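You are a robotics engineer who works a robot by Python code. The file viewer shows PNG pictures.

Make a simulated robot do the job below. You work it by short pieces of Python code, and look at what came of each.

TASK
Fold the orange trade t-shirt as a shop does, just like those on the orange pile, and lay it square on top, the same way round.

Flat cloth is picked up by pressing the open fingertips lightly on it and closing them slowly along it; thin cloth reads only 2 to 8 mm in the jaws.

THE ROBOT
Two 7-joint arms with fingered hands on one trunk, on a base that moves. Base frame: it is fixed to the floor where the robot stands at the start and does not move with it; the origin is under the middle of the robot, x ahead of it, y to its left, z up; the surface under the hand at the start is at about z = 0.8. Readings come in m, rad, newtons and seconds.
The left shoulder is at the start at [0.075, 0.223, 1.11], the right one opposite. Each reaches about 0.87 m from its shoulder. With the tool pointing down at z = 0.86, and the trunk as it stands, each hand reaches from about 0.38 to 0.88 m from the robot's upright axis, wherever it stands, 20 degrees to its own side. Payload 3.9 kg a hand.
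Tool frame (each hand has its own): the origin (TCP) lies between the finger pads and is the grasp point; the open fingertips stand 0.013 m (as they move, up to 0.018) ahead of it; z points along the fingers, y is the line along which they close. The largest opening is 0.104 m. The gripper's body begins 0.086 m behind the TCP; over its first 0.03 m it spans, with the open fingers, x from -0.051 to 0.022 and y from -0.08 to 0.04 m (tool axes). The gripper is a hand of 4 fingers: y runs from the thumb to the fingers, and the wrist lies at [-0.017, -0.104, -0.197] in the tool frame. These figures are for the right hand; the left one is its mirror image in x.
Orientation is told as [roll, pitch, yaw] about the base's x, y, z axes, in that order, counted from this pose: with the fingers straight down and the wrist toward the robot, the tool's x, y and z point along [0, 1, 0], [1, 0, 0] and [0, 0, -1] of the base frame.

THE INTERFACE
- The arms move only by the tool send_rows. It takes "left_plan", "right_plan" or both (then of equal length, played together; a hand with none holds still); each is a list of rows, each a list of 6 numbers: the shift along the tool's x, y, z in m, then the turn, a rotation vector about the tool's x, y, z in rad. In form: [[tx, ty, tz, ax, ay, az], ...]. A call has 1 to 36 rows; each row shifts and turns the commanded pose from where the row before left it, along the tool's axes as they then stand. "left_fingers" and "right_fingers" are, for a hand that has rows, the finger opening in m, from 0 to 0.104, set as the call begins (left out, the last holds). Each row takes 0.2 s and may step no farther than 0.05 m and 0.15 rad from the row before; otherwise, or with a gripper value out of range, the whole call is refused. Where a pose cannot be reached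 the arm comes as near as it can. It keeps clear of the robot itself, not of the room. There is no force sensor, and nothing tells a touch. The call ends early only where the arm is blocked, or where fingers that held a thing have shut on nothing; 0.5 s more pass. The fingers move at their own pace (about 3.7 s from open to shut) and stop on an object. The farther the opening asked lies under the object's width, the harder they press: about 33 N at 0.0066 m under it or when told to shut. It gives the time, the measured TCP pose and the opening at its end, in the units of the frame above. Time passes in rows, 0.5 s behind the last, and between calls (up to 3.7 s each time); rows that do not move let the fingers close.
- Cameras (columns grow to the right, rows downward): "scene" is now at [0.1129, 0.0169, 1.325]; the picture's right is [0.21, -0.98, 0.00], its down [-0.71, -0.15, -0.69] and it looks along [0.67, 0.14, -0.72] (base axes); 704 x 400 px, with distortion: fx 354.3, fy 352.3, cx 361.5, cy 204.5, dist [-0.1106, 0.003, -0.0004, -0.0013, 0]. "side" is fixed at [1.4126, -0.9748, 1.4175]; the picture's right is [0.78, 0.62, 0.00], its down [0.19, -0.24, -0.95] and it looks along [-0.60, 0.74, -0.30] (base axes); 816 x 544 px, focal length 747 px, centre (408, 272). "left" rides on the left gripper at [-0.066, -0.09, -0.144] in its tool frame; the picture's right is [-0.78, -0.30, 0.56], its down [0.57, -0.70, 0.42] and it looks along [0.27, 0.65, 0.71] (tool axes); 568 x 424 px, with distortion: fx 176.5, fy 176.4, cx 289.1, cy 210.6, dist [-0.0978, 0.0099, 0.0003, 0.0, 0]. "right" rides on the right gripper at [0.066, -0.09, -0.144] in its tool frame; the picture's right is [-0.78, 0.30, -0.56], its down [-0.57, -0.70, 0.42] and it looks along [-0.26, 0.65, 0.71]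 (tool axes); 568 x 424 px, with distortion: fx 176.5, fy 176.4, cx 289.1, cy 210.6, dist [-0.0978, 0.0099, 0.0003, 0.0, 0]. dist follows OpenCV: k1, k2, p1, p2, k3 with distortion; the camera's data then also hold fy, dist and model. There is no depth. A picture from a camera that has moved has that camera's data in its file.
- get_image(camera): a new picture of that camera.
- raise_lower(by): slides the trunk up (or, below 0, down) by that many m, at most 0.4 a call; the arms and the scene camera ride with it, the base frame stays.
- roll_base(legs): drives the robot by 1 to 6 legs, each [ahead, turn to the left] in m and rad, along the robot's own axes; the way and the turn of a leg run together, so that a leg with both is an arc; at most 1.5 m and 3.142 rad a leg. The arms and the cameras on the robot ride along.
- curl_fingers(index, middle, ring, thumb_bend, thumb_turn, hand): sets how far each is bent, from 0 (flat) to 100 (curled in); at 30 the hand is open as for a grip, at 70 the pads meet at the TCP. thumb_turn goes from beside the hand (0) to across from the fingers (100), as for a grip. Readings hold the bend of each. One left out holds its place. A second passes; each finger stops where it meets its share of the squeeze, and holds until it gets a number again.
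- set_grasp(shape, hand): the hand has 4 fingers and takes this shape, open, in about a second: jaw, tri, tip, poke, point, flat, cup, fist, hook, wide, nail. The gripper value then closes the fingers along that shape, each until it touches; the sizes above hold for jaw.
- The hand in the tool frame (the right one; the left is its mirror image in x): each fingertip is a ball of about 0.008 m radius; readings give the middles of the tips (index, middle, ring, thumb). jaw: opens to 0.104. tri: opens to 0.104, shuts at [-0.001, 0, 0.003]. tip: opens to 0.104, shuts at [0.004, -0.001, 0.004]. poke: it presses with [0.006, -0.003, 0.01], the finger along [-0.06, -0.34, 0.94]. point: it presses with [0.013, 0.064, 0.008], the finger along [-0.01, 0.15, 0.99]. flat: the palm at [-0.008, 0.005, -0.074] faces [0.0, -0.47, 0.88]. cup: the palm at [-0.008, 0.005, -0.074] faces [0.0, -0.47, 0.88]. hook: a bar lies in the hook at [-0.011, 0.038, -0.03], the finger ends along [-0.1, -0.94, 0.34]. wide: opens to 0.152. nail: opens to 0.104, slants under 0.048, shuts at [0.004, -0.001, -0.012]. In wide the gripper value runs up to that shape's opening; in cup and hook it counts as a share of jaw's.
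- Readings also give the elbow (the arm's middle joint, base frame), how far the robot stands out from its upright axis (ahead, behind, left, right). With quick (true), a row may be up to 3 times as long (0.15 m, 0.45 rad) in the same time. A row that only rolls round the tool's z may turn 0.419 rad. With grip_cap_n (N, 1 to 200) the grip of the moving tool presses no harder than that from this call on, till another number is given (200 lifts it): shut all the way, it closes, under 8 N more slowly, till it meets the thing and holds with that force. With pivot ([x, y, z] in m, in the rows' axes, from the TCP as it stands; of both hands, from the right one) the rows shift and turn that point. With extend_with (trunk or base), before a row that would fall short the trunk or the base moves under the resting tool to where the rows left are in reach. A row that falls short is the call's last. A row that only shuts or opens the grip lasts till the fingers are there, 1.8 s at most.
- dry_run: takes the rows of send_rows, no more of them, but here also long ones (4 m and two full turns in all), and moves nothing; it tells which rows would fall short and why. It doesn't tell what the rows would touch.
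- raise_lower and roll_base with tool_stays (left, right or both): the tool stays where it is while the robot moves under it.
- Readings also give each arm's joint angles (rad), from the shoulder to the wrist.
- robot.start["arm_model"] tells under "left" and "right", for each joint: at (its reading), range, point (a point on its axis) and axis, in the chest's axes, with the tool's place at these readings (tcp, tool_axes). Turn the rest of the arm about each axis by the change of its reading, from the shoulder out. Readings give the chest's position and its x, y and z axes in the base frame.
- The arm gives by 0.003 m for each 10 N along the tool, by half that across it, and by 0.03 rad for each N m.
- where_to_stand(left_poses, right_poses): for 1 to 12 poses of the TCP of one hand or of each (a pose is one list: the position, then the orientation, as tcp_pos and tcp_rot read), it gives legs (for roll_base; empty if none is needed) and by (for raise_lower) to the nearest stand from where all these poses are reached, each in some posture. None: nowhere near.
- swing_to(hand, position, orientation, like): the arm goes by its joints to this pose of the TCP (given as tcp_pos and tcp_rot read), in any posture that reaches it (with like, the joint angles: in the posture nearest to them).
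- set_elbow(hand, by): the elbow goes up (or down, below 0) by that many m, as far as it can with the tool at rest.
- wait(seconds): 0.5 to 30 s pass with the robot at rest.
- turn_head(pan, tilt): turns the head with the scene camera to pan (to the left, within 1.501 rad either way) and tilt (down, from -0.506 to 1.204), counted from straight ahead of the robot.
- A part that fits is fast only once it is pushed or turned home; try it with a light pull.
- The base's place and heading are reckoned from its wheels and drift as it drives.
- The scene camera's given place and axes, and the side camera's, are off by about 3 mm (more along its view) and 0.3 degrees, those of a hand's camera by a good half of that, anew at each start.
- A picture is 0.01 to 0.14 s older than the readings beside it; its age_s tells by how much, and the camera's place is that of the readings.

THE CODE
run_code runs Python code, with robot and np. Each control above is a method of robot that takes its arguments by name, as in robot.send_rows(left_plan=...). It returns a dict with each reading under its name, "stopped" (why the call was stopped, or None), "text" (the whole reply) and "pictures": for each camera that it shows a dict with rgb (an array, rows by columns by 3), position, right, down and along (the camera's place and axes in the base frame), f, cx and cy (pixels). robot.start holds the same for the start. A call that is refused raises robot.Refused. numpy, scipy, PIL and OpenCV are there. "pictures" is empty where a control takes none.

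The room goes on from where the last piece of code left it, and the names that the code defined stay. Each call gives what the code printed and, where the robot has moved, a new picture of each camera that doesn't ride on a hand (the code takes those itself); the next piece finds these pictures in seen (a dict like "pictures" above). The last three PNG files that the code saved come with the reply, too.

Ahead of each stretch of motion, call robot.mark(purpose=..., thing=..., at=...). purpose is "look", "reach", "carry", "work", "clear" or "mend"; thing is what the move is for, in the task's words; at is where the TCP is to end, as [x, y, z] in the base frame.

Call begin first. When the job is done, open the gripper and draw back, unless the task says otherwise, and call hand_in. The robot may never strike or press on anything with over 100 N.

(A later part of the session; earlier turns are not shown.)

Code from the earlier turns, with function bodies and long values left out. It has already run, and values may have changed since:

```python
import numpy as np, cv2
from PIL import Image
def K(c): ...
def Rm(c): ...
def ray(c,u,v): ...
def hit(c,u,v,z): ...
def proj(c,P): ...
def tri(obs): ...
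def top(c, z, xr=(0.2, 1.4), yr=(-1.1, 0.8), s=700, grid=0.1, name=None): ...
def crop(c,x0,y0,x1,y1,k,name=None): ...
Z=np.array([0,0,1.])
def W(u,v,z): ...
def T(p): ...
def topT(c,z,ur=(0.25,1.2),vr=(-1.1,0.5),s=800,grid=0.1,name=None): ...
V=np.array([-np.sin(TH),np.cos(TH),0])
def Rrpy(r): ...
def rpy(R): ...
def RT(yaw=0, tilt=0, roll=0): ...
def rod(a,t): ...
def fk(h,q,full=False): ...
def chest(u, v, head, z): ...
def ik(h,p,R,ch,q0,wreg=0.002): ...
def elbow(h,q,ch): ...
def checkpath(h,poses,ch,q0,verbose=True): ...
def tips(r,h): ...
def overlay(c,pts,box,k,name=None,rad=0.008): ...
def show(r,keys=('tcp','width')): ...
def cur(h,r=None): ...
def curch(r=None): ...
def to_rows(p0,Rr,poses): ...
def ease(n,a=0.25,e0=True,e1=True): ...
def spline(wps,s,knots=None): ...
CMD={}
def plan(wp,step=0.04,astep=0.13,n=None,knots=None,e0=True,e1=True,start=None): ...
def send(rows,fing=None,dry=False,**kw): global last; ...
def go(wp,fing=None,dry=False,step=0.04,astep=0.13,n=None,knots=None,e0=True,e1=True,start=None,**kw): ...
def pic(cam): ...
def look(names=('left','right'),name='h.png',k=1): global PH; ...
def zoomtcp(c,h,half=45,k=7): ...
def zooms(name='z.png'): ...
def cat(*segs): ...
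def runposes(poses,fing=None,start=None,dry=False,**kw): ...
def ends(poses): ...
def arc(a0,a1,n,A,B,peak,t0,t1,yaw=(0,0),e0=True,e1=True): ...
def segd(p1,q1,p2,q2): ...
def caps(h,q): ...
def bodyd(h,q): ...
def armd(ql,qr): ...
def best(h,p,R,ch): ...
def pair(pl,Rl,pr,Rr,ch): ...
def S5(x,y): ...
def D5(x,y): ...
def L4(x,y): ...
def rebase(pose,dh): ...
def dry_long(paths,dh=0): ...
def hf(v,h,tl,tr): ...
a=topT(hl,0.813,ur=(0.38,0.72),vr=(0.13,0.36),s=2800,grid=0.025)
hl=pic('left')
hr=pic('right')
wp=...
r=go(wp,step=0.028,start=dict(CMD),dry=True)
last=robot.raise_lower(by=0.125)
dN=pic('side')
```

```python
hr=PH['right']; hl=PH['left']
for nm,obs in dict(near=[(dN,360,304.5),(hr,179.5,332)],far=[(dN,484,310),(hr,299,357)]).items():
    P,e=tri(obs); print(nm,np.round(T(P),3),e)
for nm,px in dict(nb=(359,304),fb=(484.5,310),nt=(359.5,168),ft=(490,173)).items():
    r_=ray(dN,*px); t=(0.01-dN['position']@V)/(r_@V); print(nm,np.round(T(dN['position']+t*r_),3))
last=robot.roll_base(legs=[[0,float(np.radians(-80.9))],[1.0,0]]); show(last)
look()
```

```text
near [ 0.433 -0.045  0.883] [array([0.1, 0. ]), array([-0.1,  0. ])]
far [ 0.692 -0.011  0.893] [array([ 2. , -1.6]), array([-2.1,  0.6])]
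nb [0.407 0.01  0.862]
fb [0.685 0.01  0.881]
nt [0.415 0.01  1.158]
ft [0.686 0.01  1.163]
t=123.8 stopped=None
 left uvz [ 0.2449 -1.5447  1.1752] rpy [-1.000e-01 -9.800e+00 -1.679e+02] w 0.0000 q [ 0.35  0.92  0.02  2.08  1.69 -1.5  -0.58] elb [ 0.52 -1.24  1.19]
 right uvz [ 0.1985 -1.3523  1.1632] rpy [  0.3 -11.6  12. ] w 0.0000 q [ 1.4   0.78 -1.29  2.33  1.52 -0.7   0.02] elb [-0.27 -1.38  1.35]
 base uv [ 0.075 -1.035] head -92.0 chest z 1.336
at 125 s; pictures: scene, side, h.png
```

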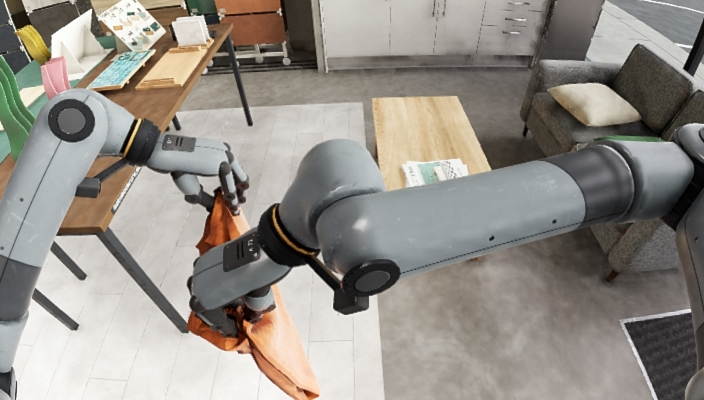

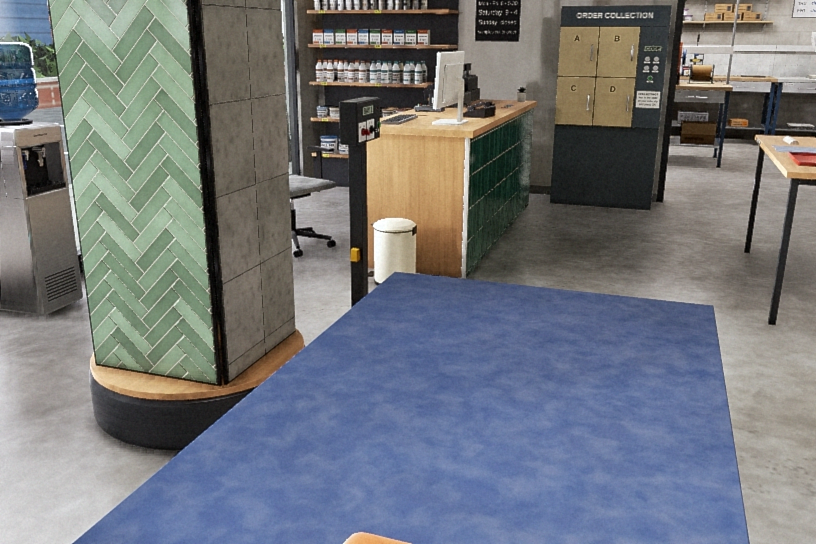

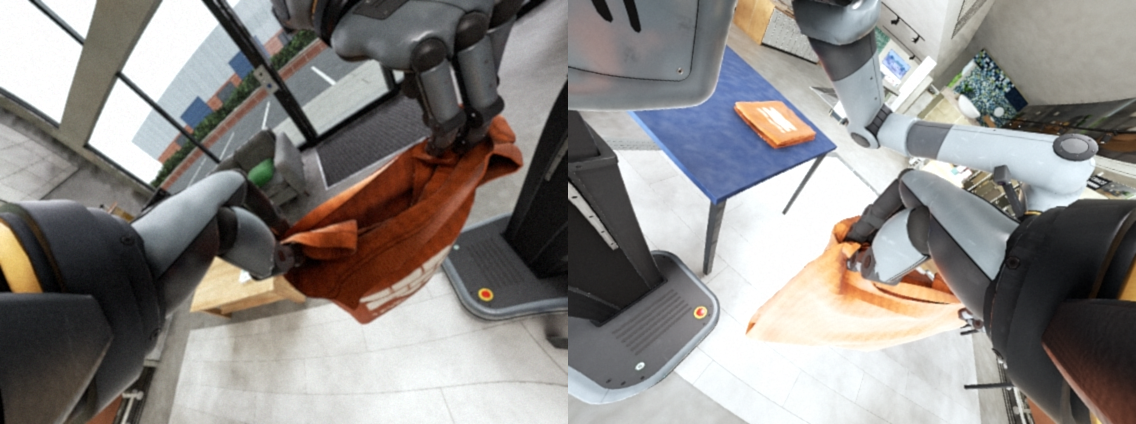

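```python
sN=seen['scene']; hr=PH['right']
print('wood leg foot',T(hit(sN,186,331,0)),'corner',T(hit(sN,104,227,0.75)),'other',T(hit(sN,232,25,0.75)),'leg2',T(hit(sN,76,328,0)))
print('my table corner',T(hit(hr,713-568,200,0.8)),'far corner',T(hit(hr,836-568,147,0.8)),'leg',T(hit(hr,707-568,273,0)),'far leg',T(hit(hr,785-568,212,0)))
def sim(u,v,h,legs):
    h=np.radians(h)
    for d,a in legs:
        for i in range(100):
            h+=a/200; u+=d/100*np.cos(h); v+=d/100*np.sin(h); h+=a/200
        print(round(u,3),round(v,3),round(np.degrees(h),1))
a1=np.radians(92); a2=np.radians(77)
LEGS=[[0.04,0],[float(0.35*a1),float(a1)],[0.18,0],[float(0.20*a2),float(a2)]]
sim(0.075,-1.035,-92,LEGS)
```

```text
wood leg foot [ 0.87290195 -1.88084633  0.        ] corner [ 0.85984611 -1.88584695  0.75      ] other [ 0.87483863 -3.75116982  0.75      ] leg2 [ 1.46917347 -1.88173004  0.        ]
my table corner [ 0.3220218  -1.04394613  0.8       ] far corner [ 1.12028331 -1.04212245  0.8       ] leg [ 0.37530061 -1.01134003  0.        ] far leg [ 1.11993721 -1.00017603  0.        ]
0.074 -1.075 -92.0
0.423 -1.437 -0.0
0.603 -1.437 -0.0
0.798 -1.282 77.0
at 125 s; pictures: none, as the robot has not moved
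```

```python
LEGS=[[float(0.37*a1),float(a1)],[0.165,0],[float(0.18*a2),float(a2)]]
sim(0.075,-1.035,-92,LEGS)
last=robot.roll_base(legs=LEGS); show(last)
look()
```

```text
0.445 -1.418 -0.0
0.61 -1.418 -0.0
0.785 -1.278 77.0
t=133.7 stopped=None
 left uvz [ 0.7361 -0.7612  1.1758] rpy [ -0.1 -10.   -1.1] w 0.0000 q [ 0.37  0.92 -0.02  2.1   1.66 -1.49 -0.53] elb [ 0.41 -0.99  1.19]
 right uvz [ 0.7365 -0.9593  1.1626] rpy [  0.2 -11.5 178.4] w 0.0000 q [ 1.38  0.84 -1.28  2.38  1.54 -0.69 -0.02] elb [ 1.21 -1.05  1.35]
 base uv [ 0.783 -1.292] head 74.3 chest z 1.338
at 134 s; pictures: scene, side, h.png
```

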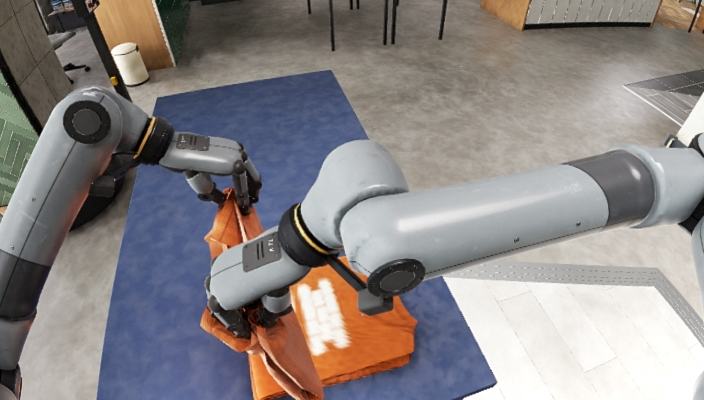

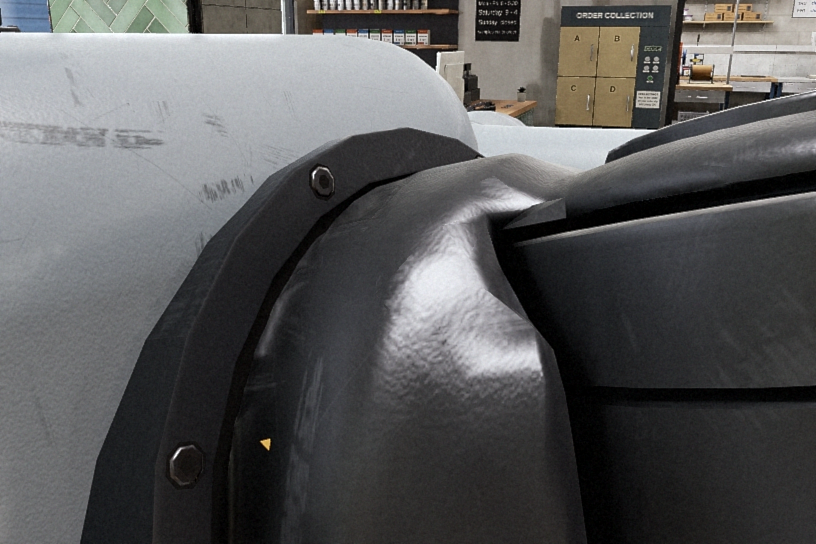

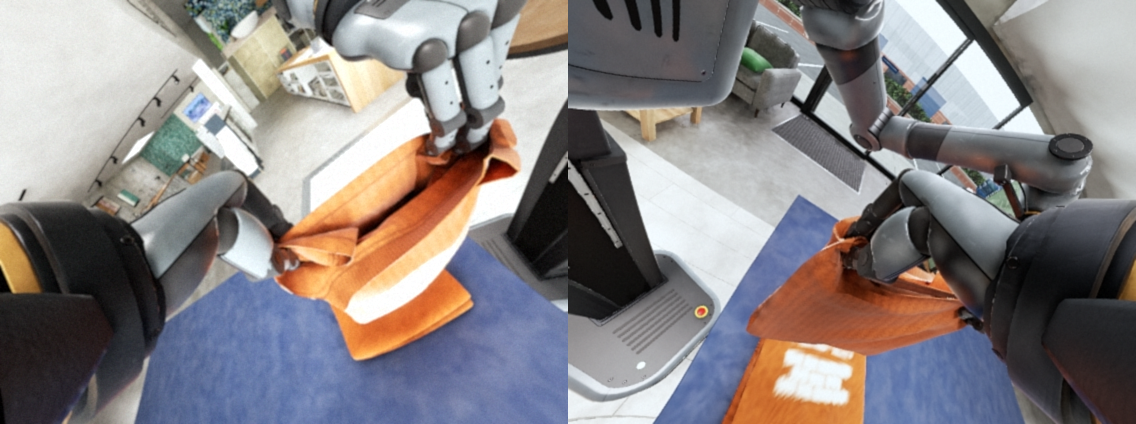

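```python
sN=pic('scene'); hl=pic('left'); hr=pic('right')
kw=dict(ur=(0.55,1.2),vr=(-1.1,-0.6),s=1100,grid=0.05)
Image.fromarray(np.hstack([topT(sN,0.834,**kw),topT(hl,0.842,**kw),topT(hr,0.832,**kw)])).save('a.png')
topT(sN,0.80,ur=(0.25,1.25),vr=(-1.15,0.55),s=800,name='b.png')
crop(sN,190,230,450,400,5,'c.png');
```

```text
at 134 s; pictures: a.png, b.png, c.png
```

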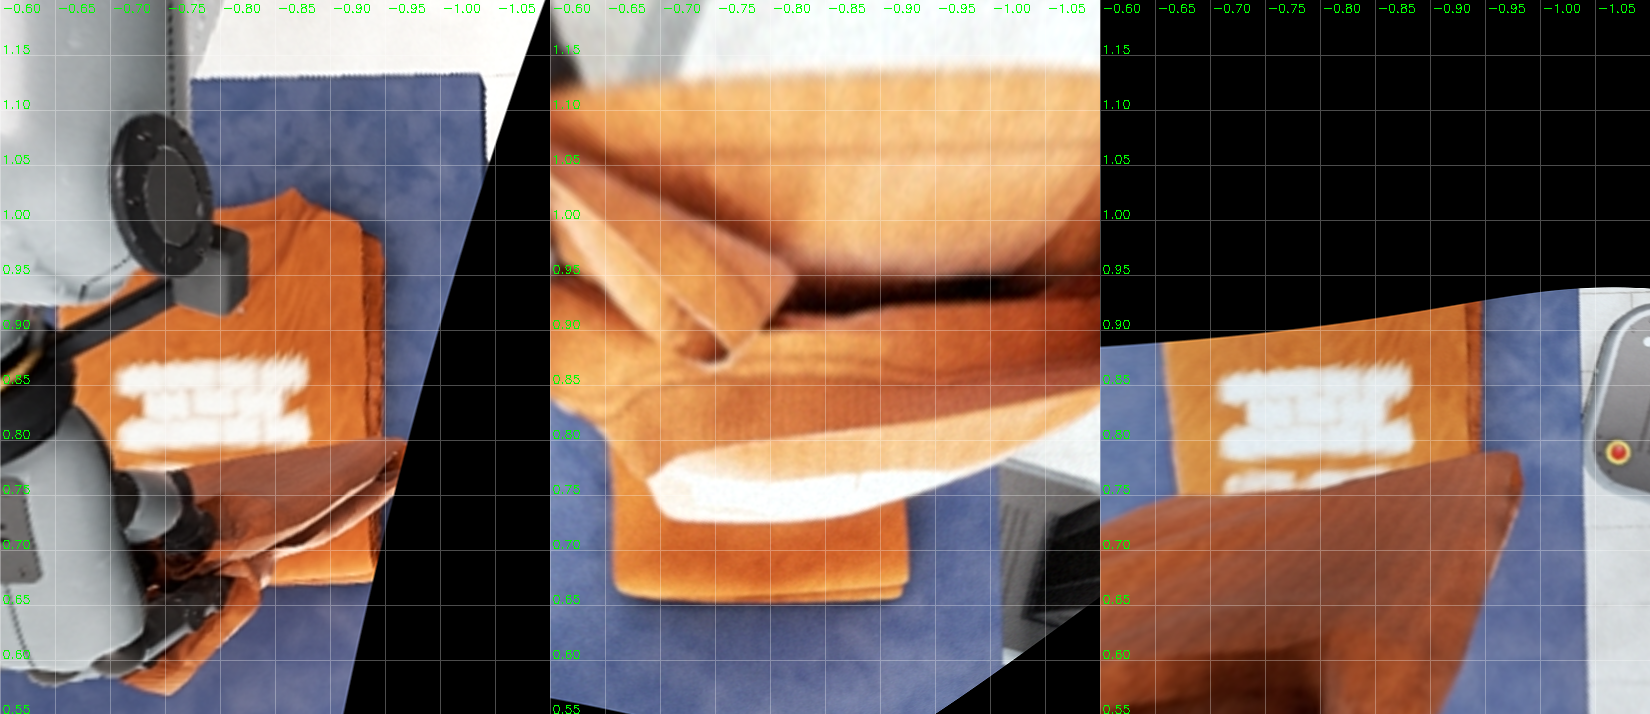

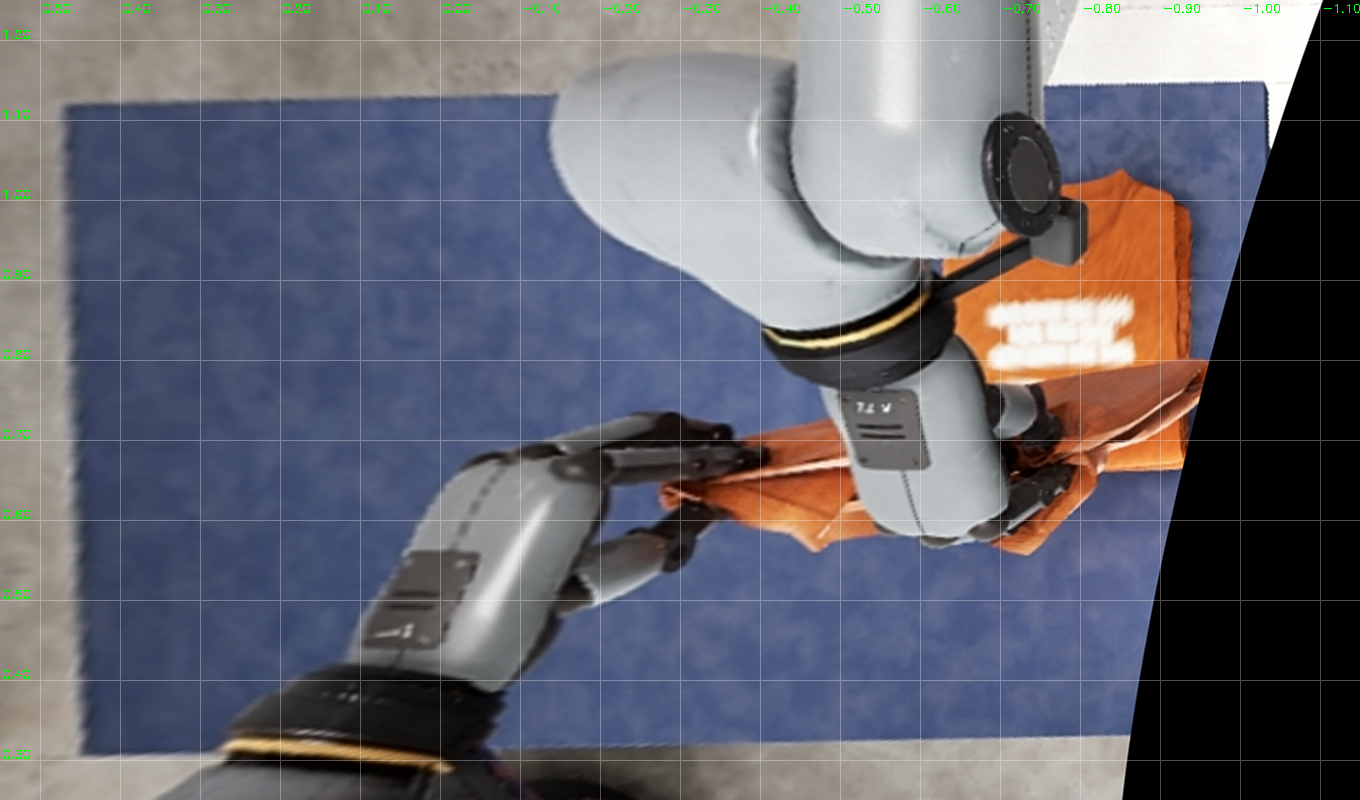

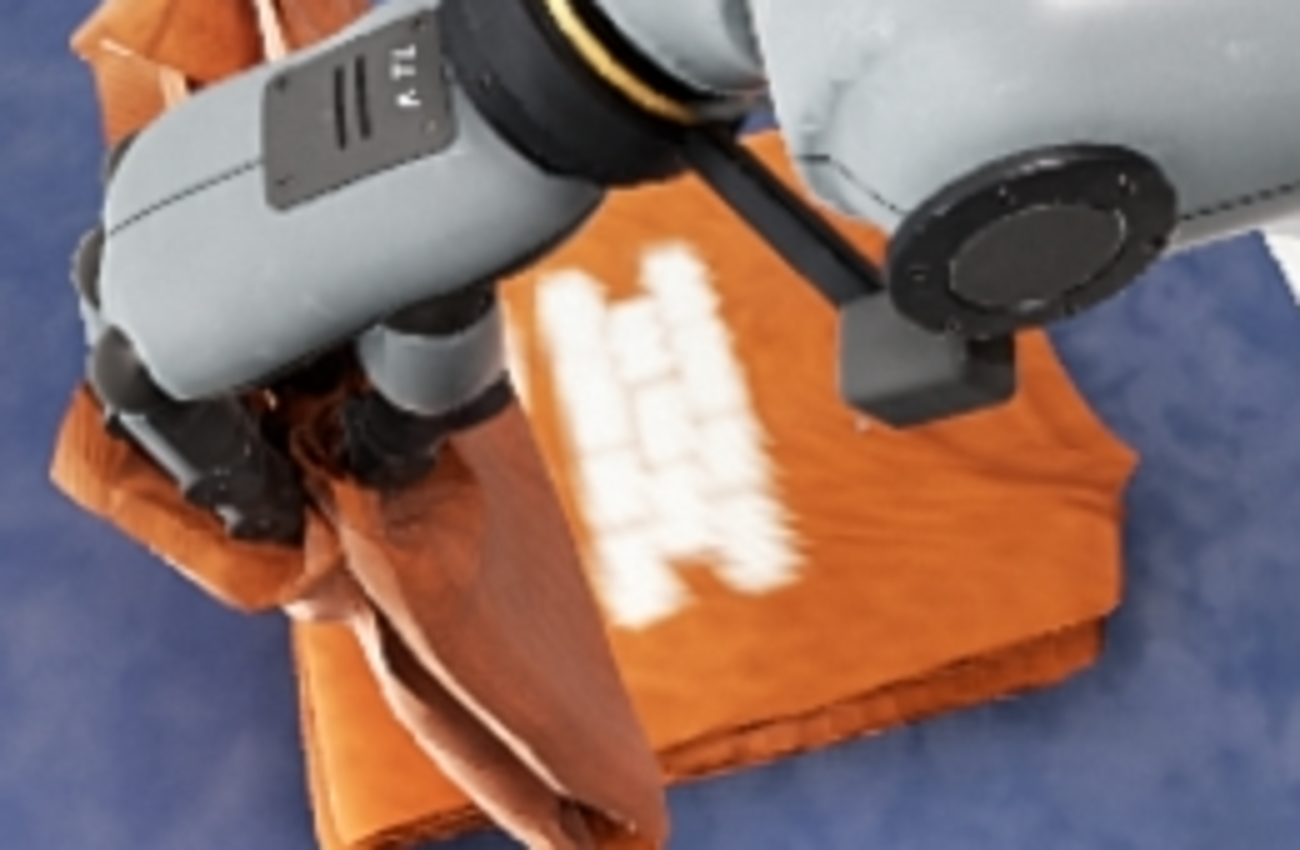

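```python
def lay(u,z,vc,du,dz,tl,tr):
    # right TCP at (u,z); left trails by du, sits dz higher (told)
    return (W(u-du,vc+0.099,z+dz),RT(1.8,tl)),(W(u,vc-0.099,z),RT(181.8,tr))
S1=[lay(0.61,1.158,-0.803,0.0,-0.004,8,10)]
dz=0.048
S2=[lay(0.68,1.10,-0.803,0.004,-0.004,5,12),lay(0.76,1.068,-0.801,0.010,-0.002,3,14)]
S3=[lay(0.85,0.985,-0.798,0.018,0.002,0,16),lay(0.915,0.92,-0.795,0.024,0.005,-4,18),lay(0.95,0.875,-0.794,0.026,0.006,-6,20)]
up=lambda S,d:[((a[0]+Z*d,a[1]),(b[0]+Z*d,b[1])) for a,b in S]
allp=S1+up(S2+S3,dz)
dry_long({'left':[a for a,b in allp],'right':[b for a,b in allp]})
go({'left':[a for a,b in S1],'right':[b for a,b in S1]},step=0.016)
sN=pic('scene'); look()
Image.fromarray(np.hstack([topT(sN,0.834,**kw),topT(sN,0.87,**kw),topT(PH['right'],0.868,**kw)])).save('a.png')
```

```text
['every row is in reach']
rows 11
t=137.6 stopped=None
 left uvz [ 0.6109 -0.705   1.1538] rpy [ 0.1 -8.   1.6] w 0.0000 q [ 0.3   1.    0.14  1.82  1.74 -1.61 -0.82] elb [ 0.39 -1.01  1.2 ]
 right uvz [ 0.6095 -0.9025  1.1581] rpy [   0.   -10.  -178.1] w 0.0000 q [ 1.52  0.35 -1.3   1.88  1.6  -0.73 -0.09] elb [ 1.08 -0.98  1.34]
 base uv [ 0.783 -1.292] head 74.3 chest z 1.337
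at 138 s; pictures: scene, side, h.png, a.png
```

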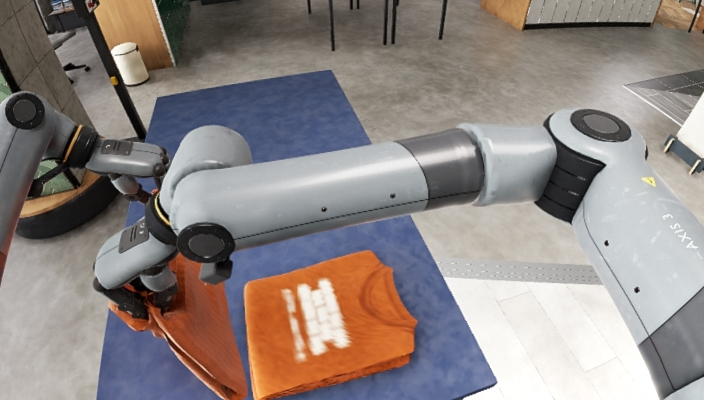

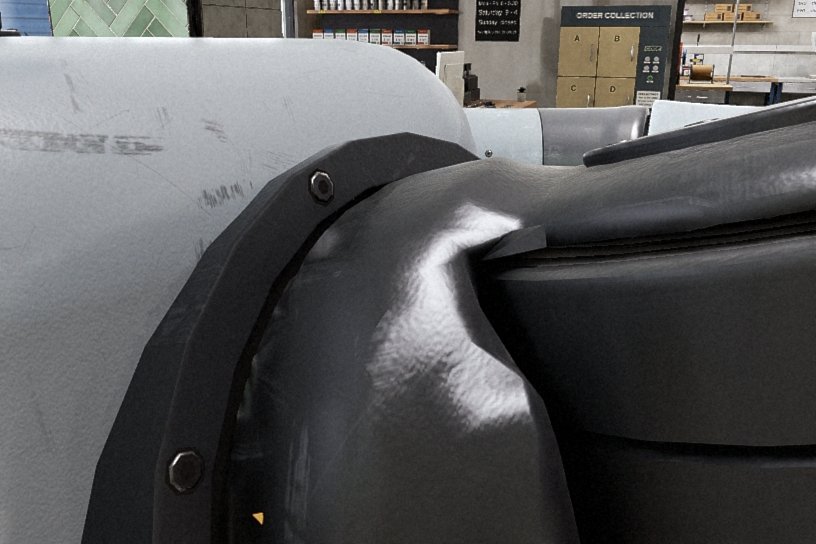

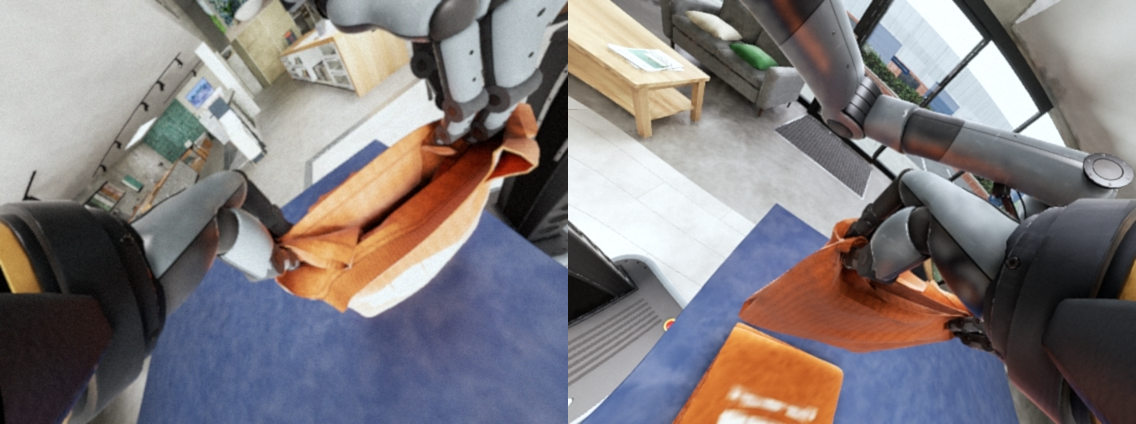

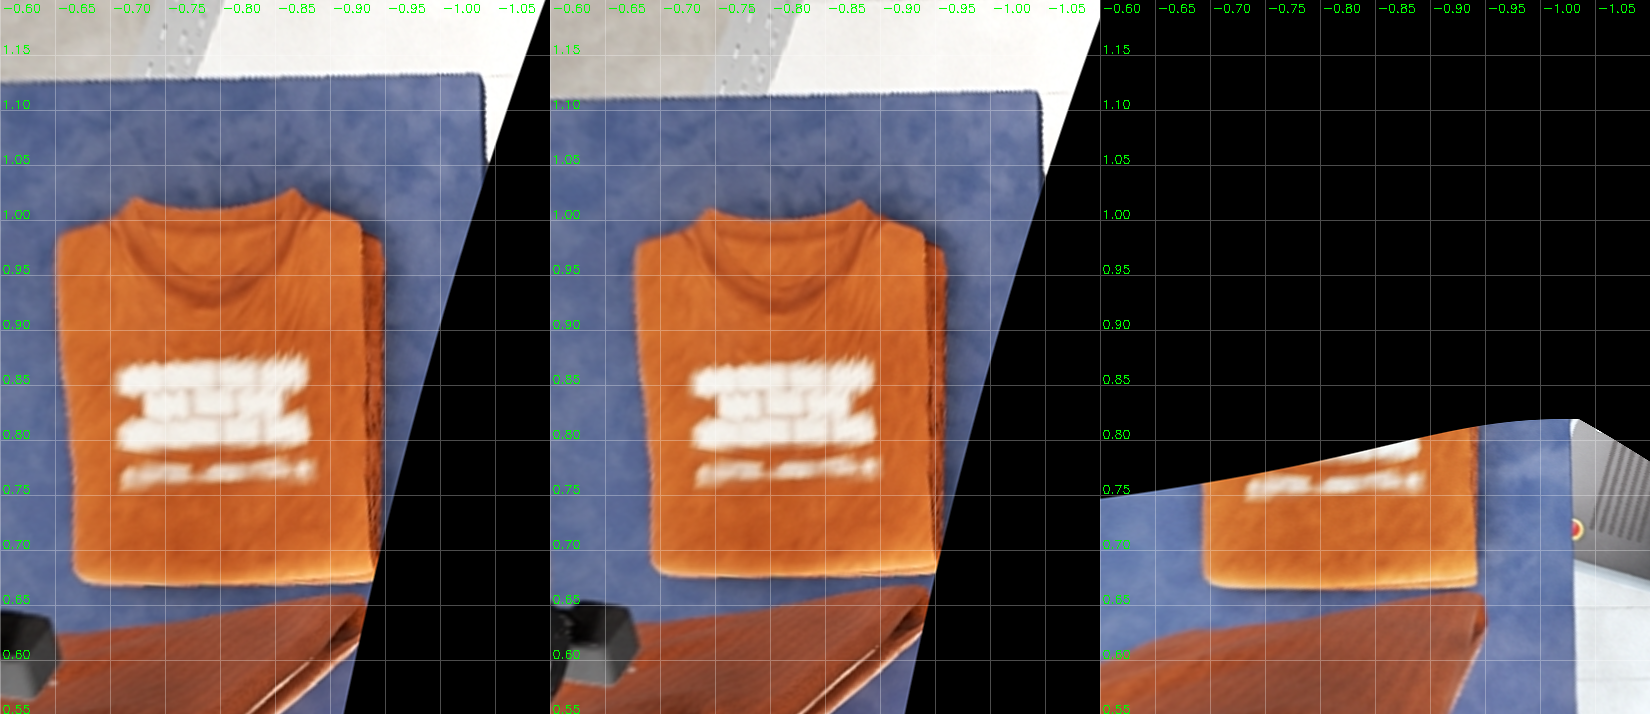

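```python
pile0=sN
last=robot.raise_lower(by=-0.044); show(last)
S2=[lay(0.68,1.103,-0.797,0.004,-0.004,5,12),lay(0.755,1.068,-0.796,0.010,-0.002,3,14),lay(0.80,1.028,-0.795,0.014,0.0,2,15)]
r=go({'left':[a for a,b in S2],'right':[b for a,b in S2]},step=0.018,dry=True)
if 'every row' in r['text']:
    go({'left':[a for a,b in S2],'right':[b for a,b in S2]},step=0.018)
    sN=pic('scene'); look()
    kw=dict(ur=(0.55,1.1),vr=(-1.05,-0.6),s=1200,grid=0.05)
    Image.fromarray(np.hstack([topT(sN,0.85,**kw),topT(PH['left'],0.857,**kw),topT(PH['right'],0.85,**kw)])).save('a.png'); crop(sN,190,200,450,400,5,'c.png')
```

```text
t=139.2 stopped=None
 left uvz [ 0.6115 -0.7049  1.1112] rpy [ 0.2 -8.   1.6] w 0.0000 q [ 0.3   1.    0.14  1.82  1.74 -1.61 -0.82] elb [ 0.39 -1.01  1.16]
 right uvz [ 0.61   -0.903   1.1145] rpy [   0.   -10.  -178.1] w 0.0000 q [ 1.52  0.35 -1.3   1.88  1.59 -0.73 -0.09] elb [ 1.08 -0.98  1.3 ]
 base uv [ 0.783 -1.292] head 74.3 chest z 1.294
rows 15
DRY every row is in reach
left fingertips at the last pose, as now bent (base frame): [[0.979, -0.395, 1.023], [0.976, -0.376, 1.022], [0.963, -0.362, 1.028], [0.96, -0.389, 1.024]]
right fingertips at the last pose, as now bent (base frame): [[1.054, -0.578, 1.024], [1.046, -0.562, 1.023], [1.05, -0.541, 1.028], [1.067, -0.564, 1.021]]
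rows 15
t=143.3 stopped=None
 left uvz [ 0.7858 -0.6962  1.0265] rpy [ 0.1 -2.1  1.7] w 0.0000 q [ 0.55  0.76 -0.37  1.8   1.36 -1.39 -0.6 ] elb [ 0.47 -0.95  1.13]
 right uvz [ 0.8005 -0.8936  1.0279] rpy [   0.2  -14.7 -178.5] w 0.0000 q [ 1.13  0.86 -1.25  2.1   1.82 -0.73 -0.65] elb [ 1.23 -1.08  1.24]
 base uv [ 0.783 -1.292] head 74.3 chest z 1.294
at 144 s; pictures: scene, side, h.png, a.png, c.png
```

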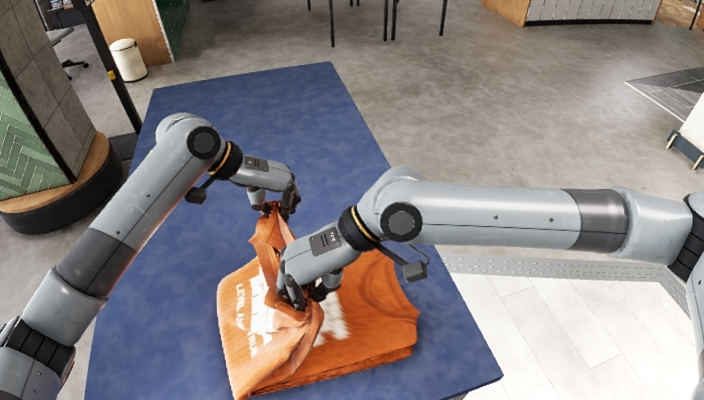

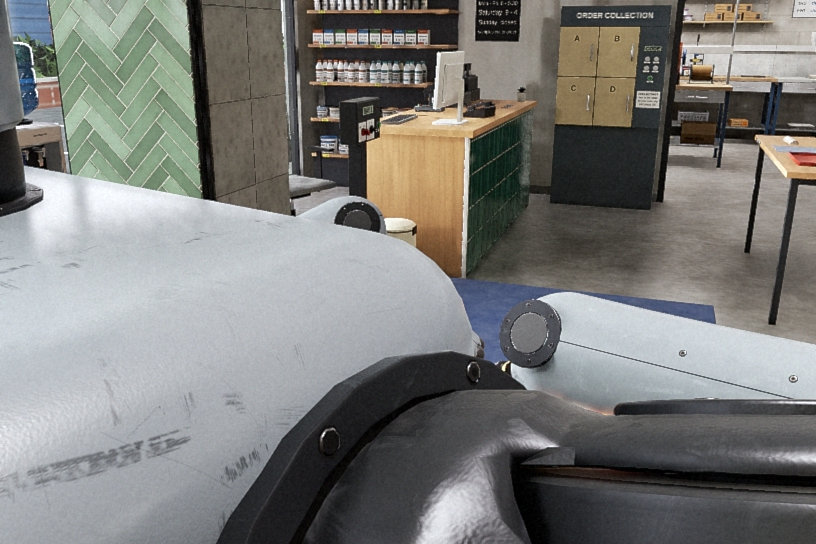

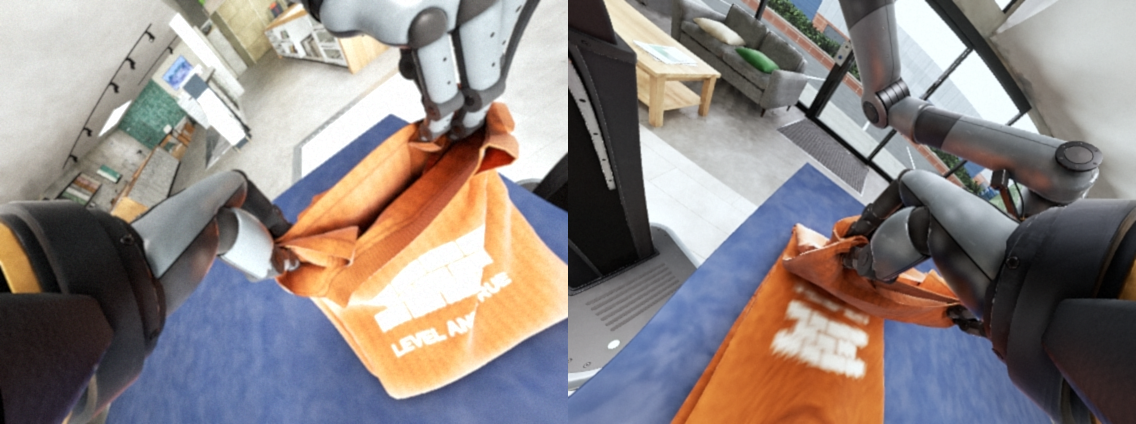

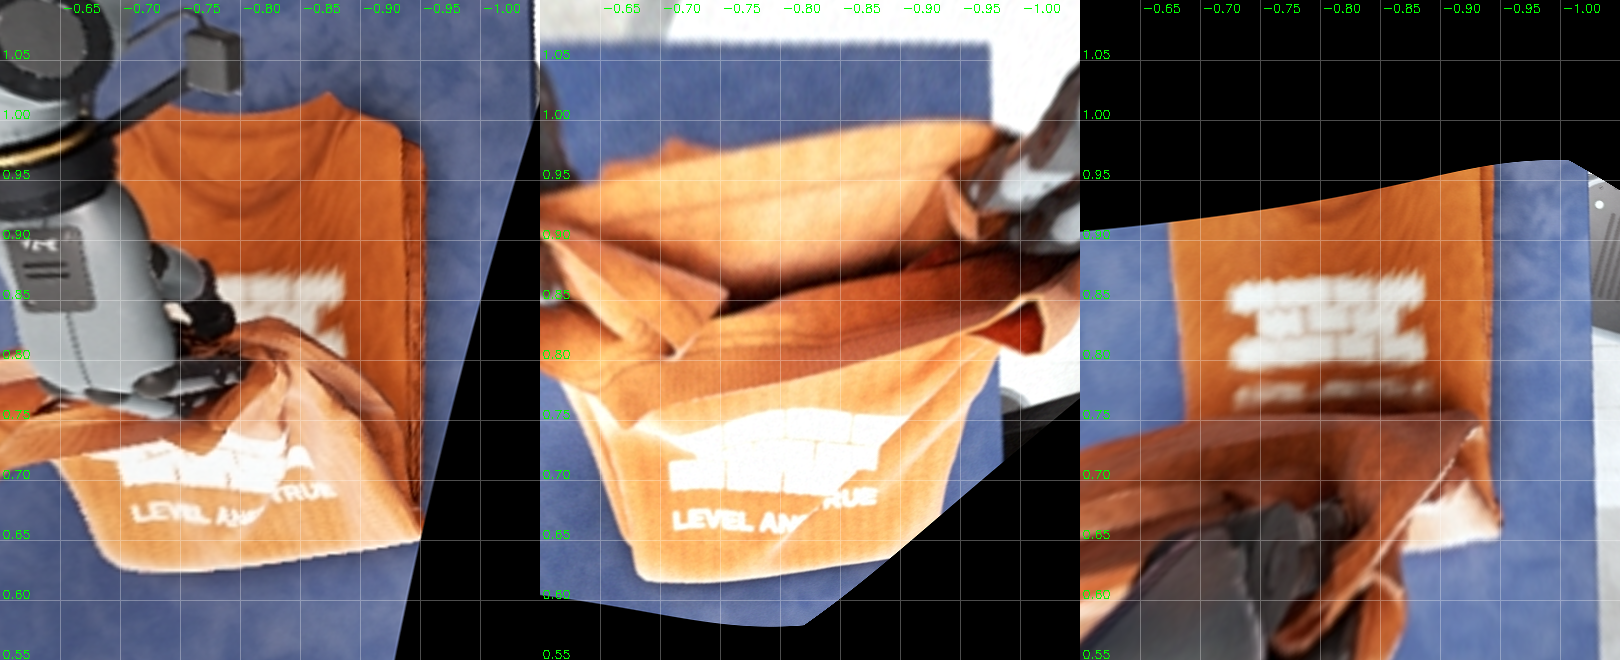

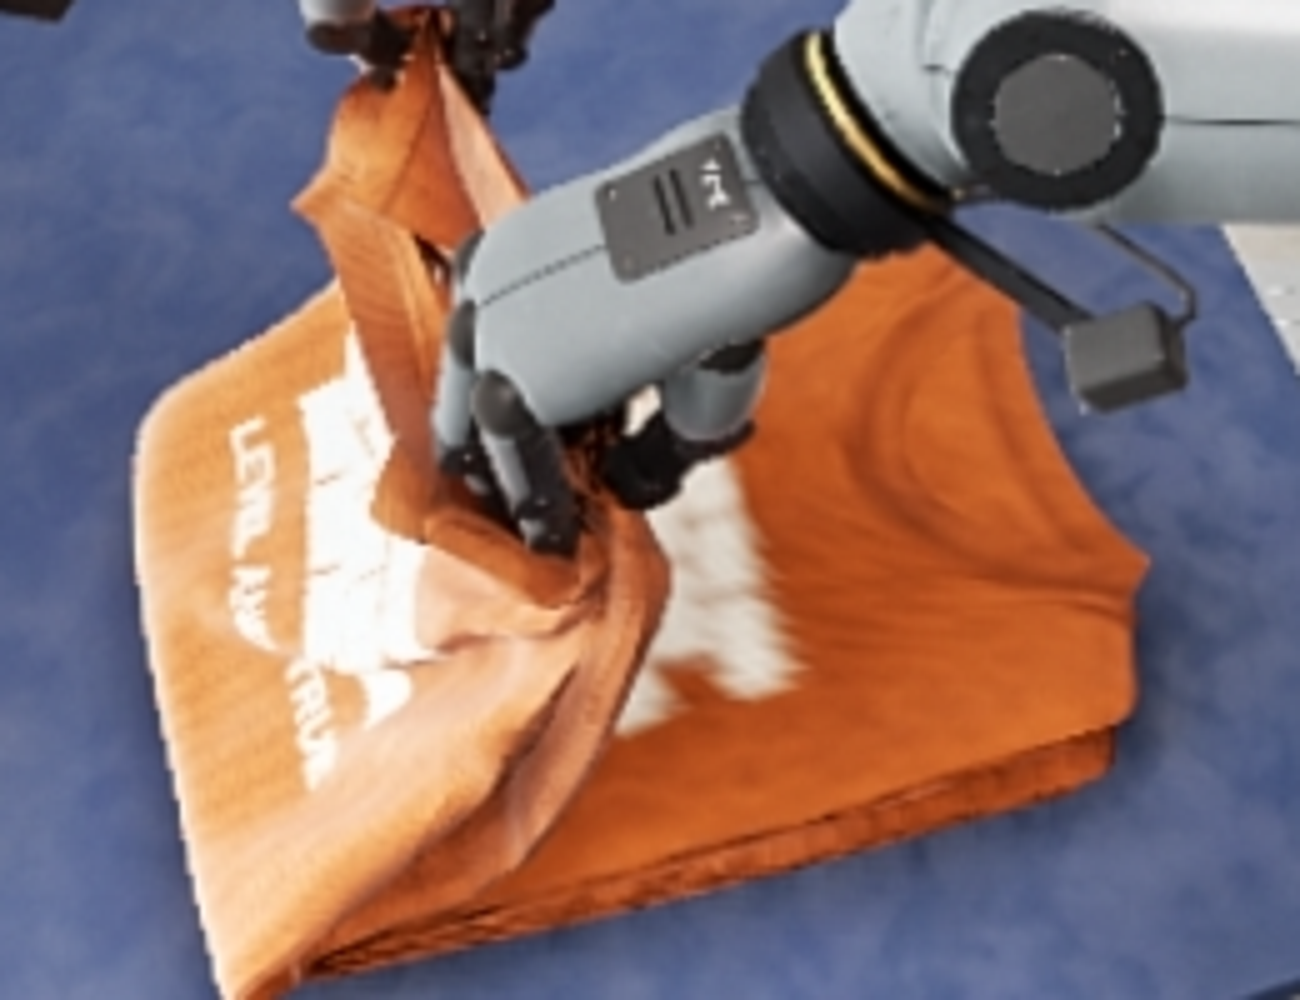

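```python
S3=[lay(0.86,1.003,-0.793,0.004,0.004,0,16),lay(0.90,0.965,-0.792,0.004,0.006,-2,17)]
r=go({'left':[a for a,b in S3],'right':[b for a,b in S3]},step=0.016,dry=True)
if 'every row' in r['text']:
    go({'left':[a for a,b in S3],'right':[b for a,b in S3]},step=0.016)
    sN=pic('scene'); look()
    def outline(im,s,ur,vr):
        C=[(0.670,-0.667),(0.668,-0.80),(0.675,-0.94),(0.997,-0.928),(1.028,-0.866),(1.01,-0.795),(1.02,-0.722),(0.988,-0.652)]
        pts=np.array([[(vr[1]-v)*s,(ur[1]-u)*s] for u,v in C],np.int32); im=im.copy(); cv2.polylines(im,[pts],True,(0,255,0),1); return im
    ol=lambda c,z: outline(topT(c,z,**kw),kw['s'],kw['ur'],kw['vr'])
    Image.fromarray(np.hstack([ol(sN,0.853),ol(PH['left'],0.86),ol(PH['right'],0.85)])).save('a.png'); crop(sN,190,200,450,400,5,'c.png')
```

```text
rows 11
DRY every row is in reach
left fingertips at the last pose, as now bent (base frame): [[1.081, -0.354, 0.967], [1.078, -0.336, 0.966], [1.065, -0.322, 0.972], [1.062, -0.349, 0.969]]
right fingertips at the last pose, as now bent (base frame): [[1.146, -0.542, 0.961], [1.138, -0.526, 0.96], [1.142, -0.504, 0.965], [1.159, -0.528, 0.957]]
rows 11
t=146.1 stopped=None
 left uvz [ 0.8958 -0.693   0.9714] rpy [-0.3  2.1  1.8] w 0.0000 q [ 0.73  0.52 -0.62  1.55  1.16 -1.29 -0.52] elb [ 0.55 -0.92  1.12]
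 right uvz [ 0.8997 -0.8908  0.9641] rpy [  -0.4  -16.9 -178. ] w 0.0000 q [ 0.91  1.01 -1.16  1.99  2.04 -0.83 -1.11] elb [ 1.27 -1.14  1.22]
 base uv [ 0.783 -1.292] head 74.3 chest z 1.293
at 147 s; pictures: scene, side, h.png, a.png, c.png
```

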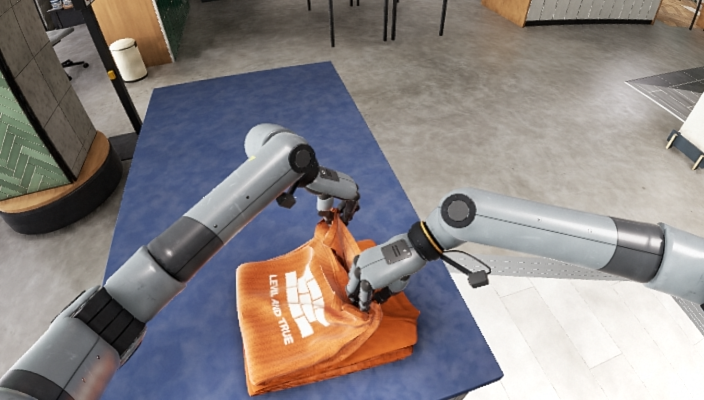

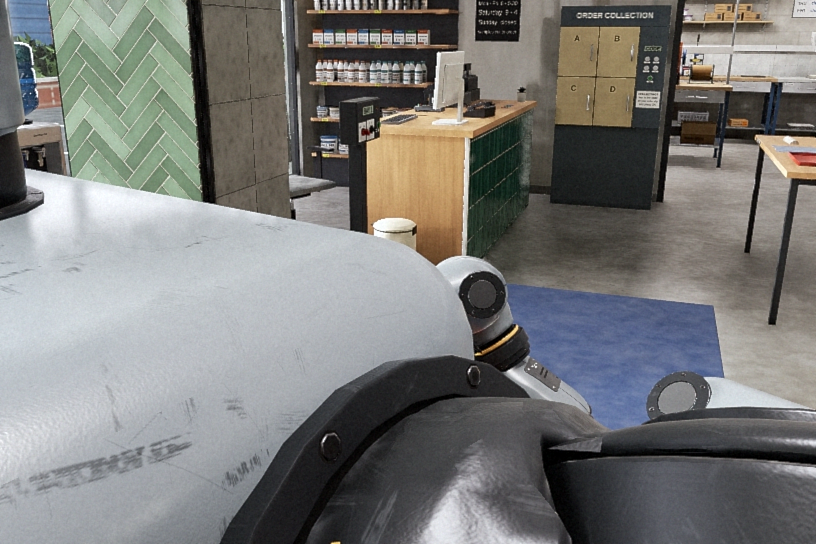

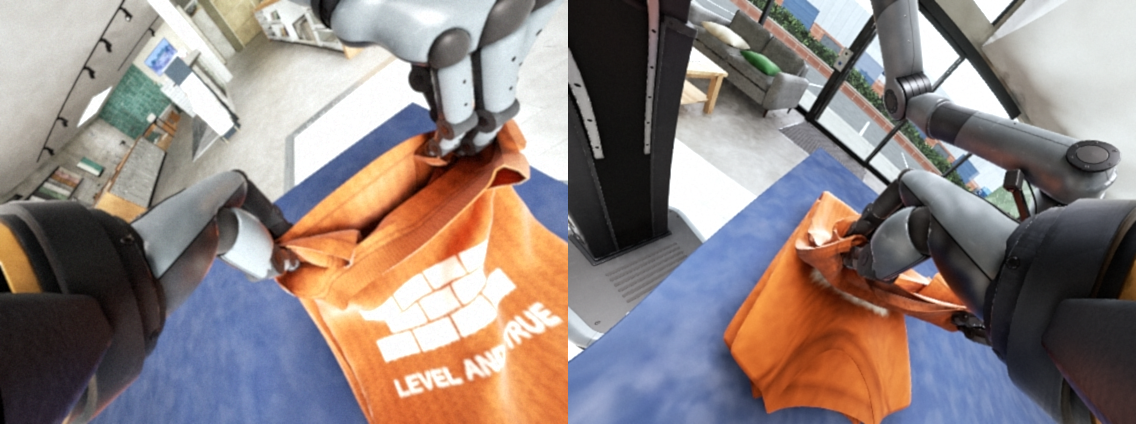

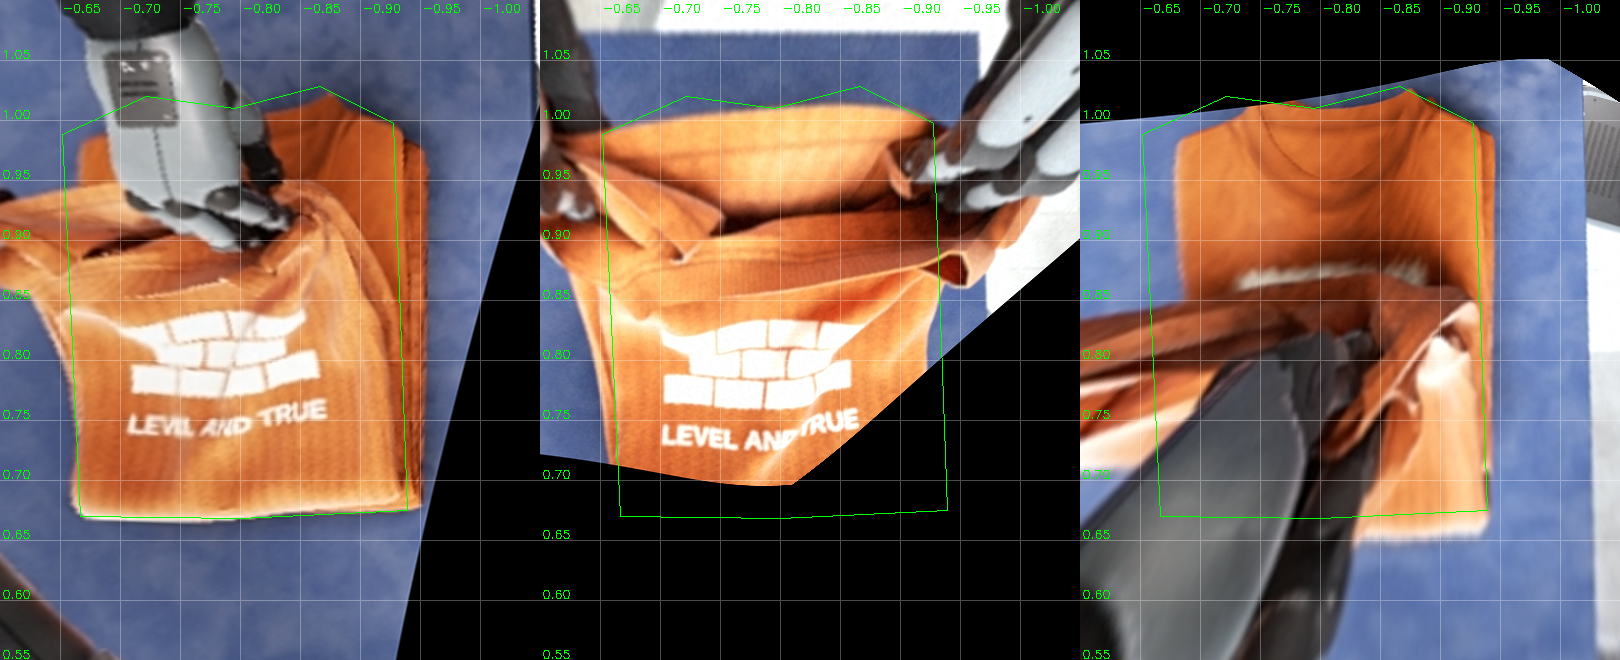

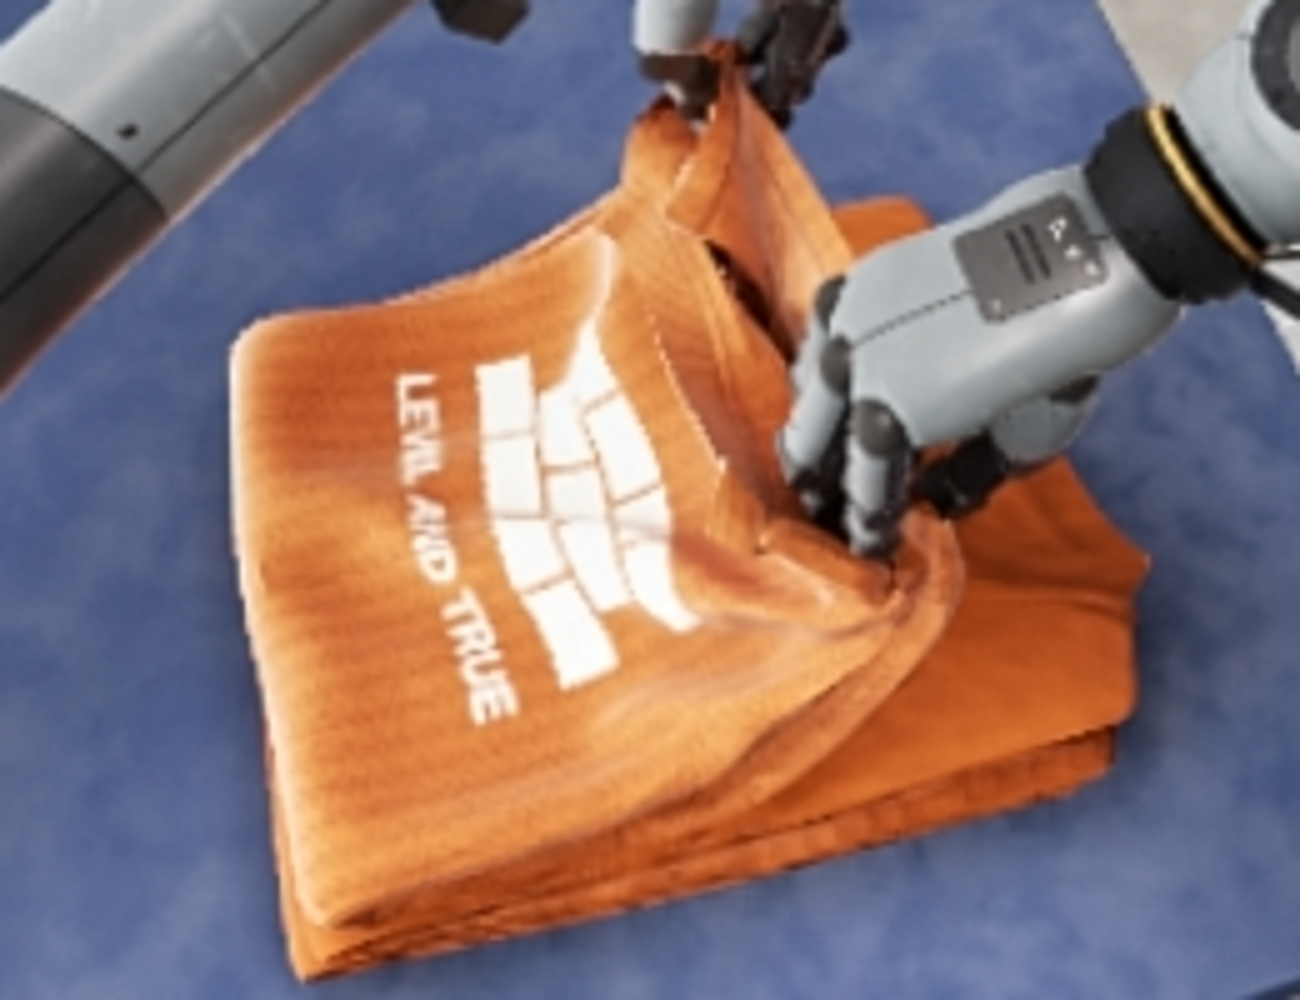

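```python
S4=[lay(0.928,0.92,-0.791,0.006,0.006,-3,18),lay(0.948,0.872,-0.790,0.008,0.006,-5,18)]
r=go({'left':[a for a,b in S4],'right':[b for a,b in S4]},step=0.016,dry=True)
if 'every row' in r['text']:
    go({'left':[a for a,b in S4],'right':[b for a,b in S4]},step=0.016)
    sN=pic('scene'); look()
    Image.fromarray(np.hstack([ol(sN,0.86),ol(PH['left'],0.865),ol(PH['right'],0.855)])).save('a.png'); crop(sN,210,200,470,400,5,'c.png')
```

```text
rows 9
DRY every row is in reach
left fingertips at the last pose, as now bent (base frame): [[1.122, -0.337, 0.873], [1.119, -0.319, 0.872], [1.106, -0.305, 0.879], [1.103, -0.332, 0.876]]
right fingertips at the last pose, as now bent (base frame): [[1.19, -0.524, 0.868], [1.182, -0.508, 0.868], [1.187, -0.487, 0.872], [1.204, -0.51, 0.865]]
rows 9
t=149.3 stopped=None
 left uvz [ 0.9397 -0.6906  0.878 ] rpy [0.2 5.1 2. ] w 0.0000 q [ 0.78  0.34 -0.76  1.22  1.07 -1.12 -0.6 ] elb [ 0.61 -0.93  1.11]
 right uvz [ 0.9467 -0.889   0.8722] rpy [   0.3  -18.2 -178.5] w 0.0000 q [ 0.75  0.92 -1.14  1.73  2.1  -0.91 -1.41] elb [ 1.25 -1.15  1.17]
 base uv [ 0.783 -1.292] head 74.3 chest z 1.294
at 150 s; pictures: scene, side, h.png, a.png, c.png
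```

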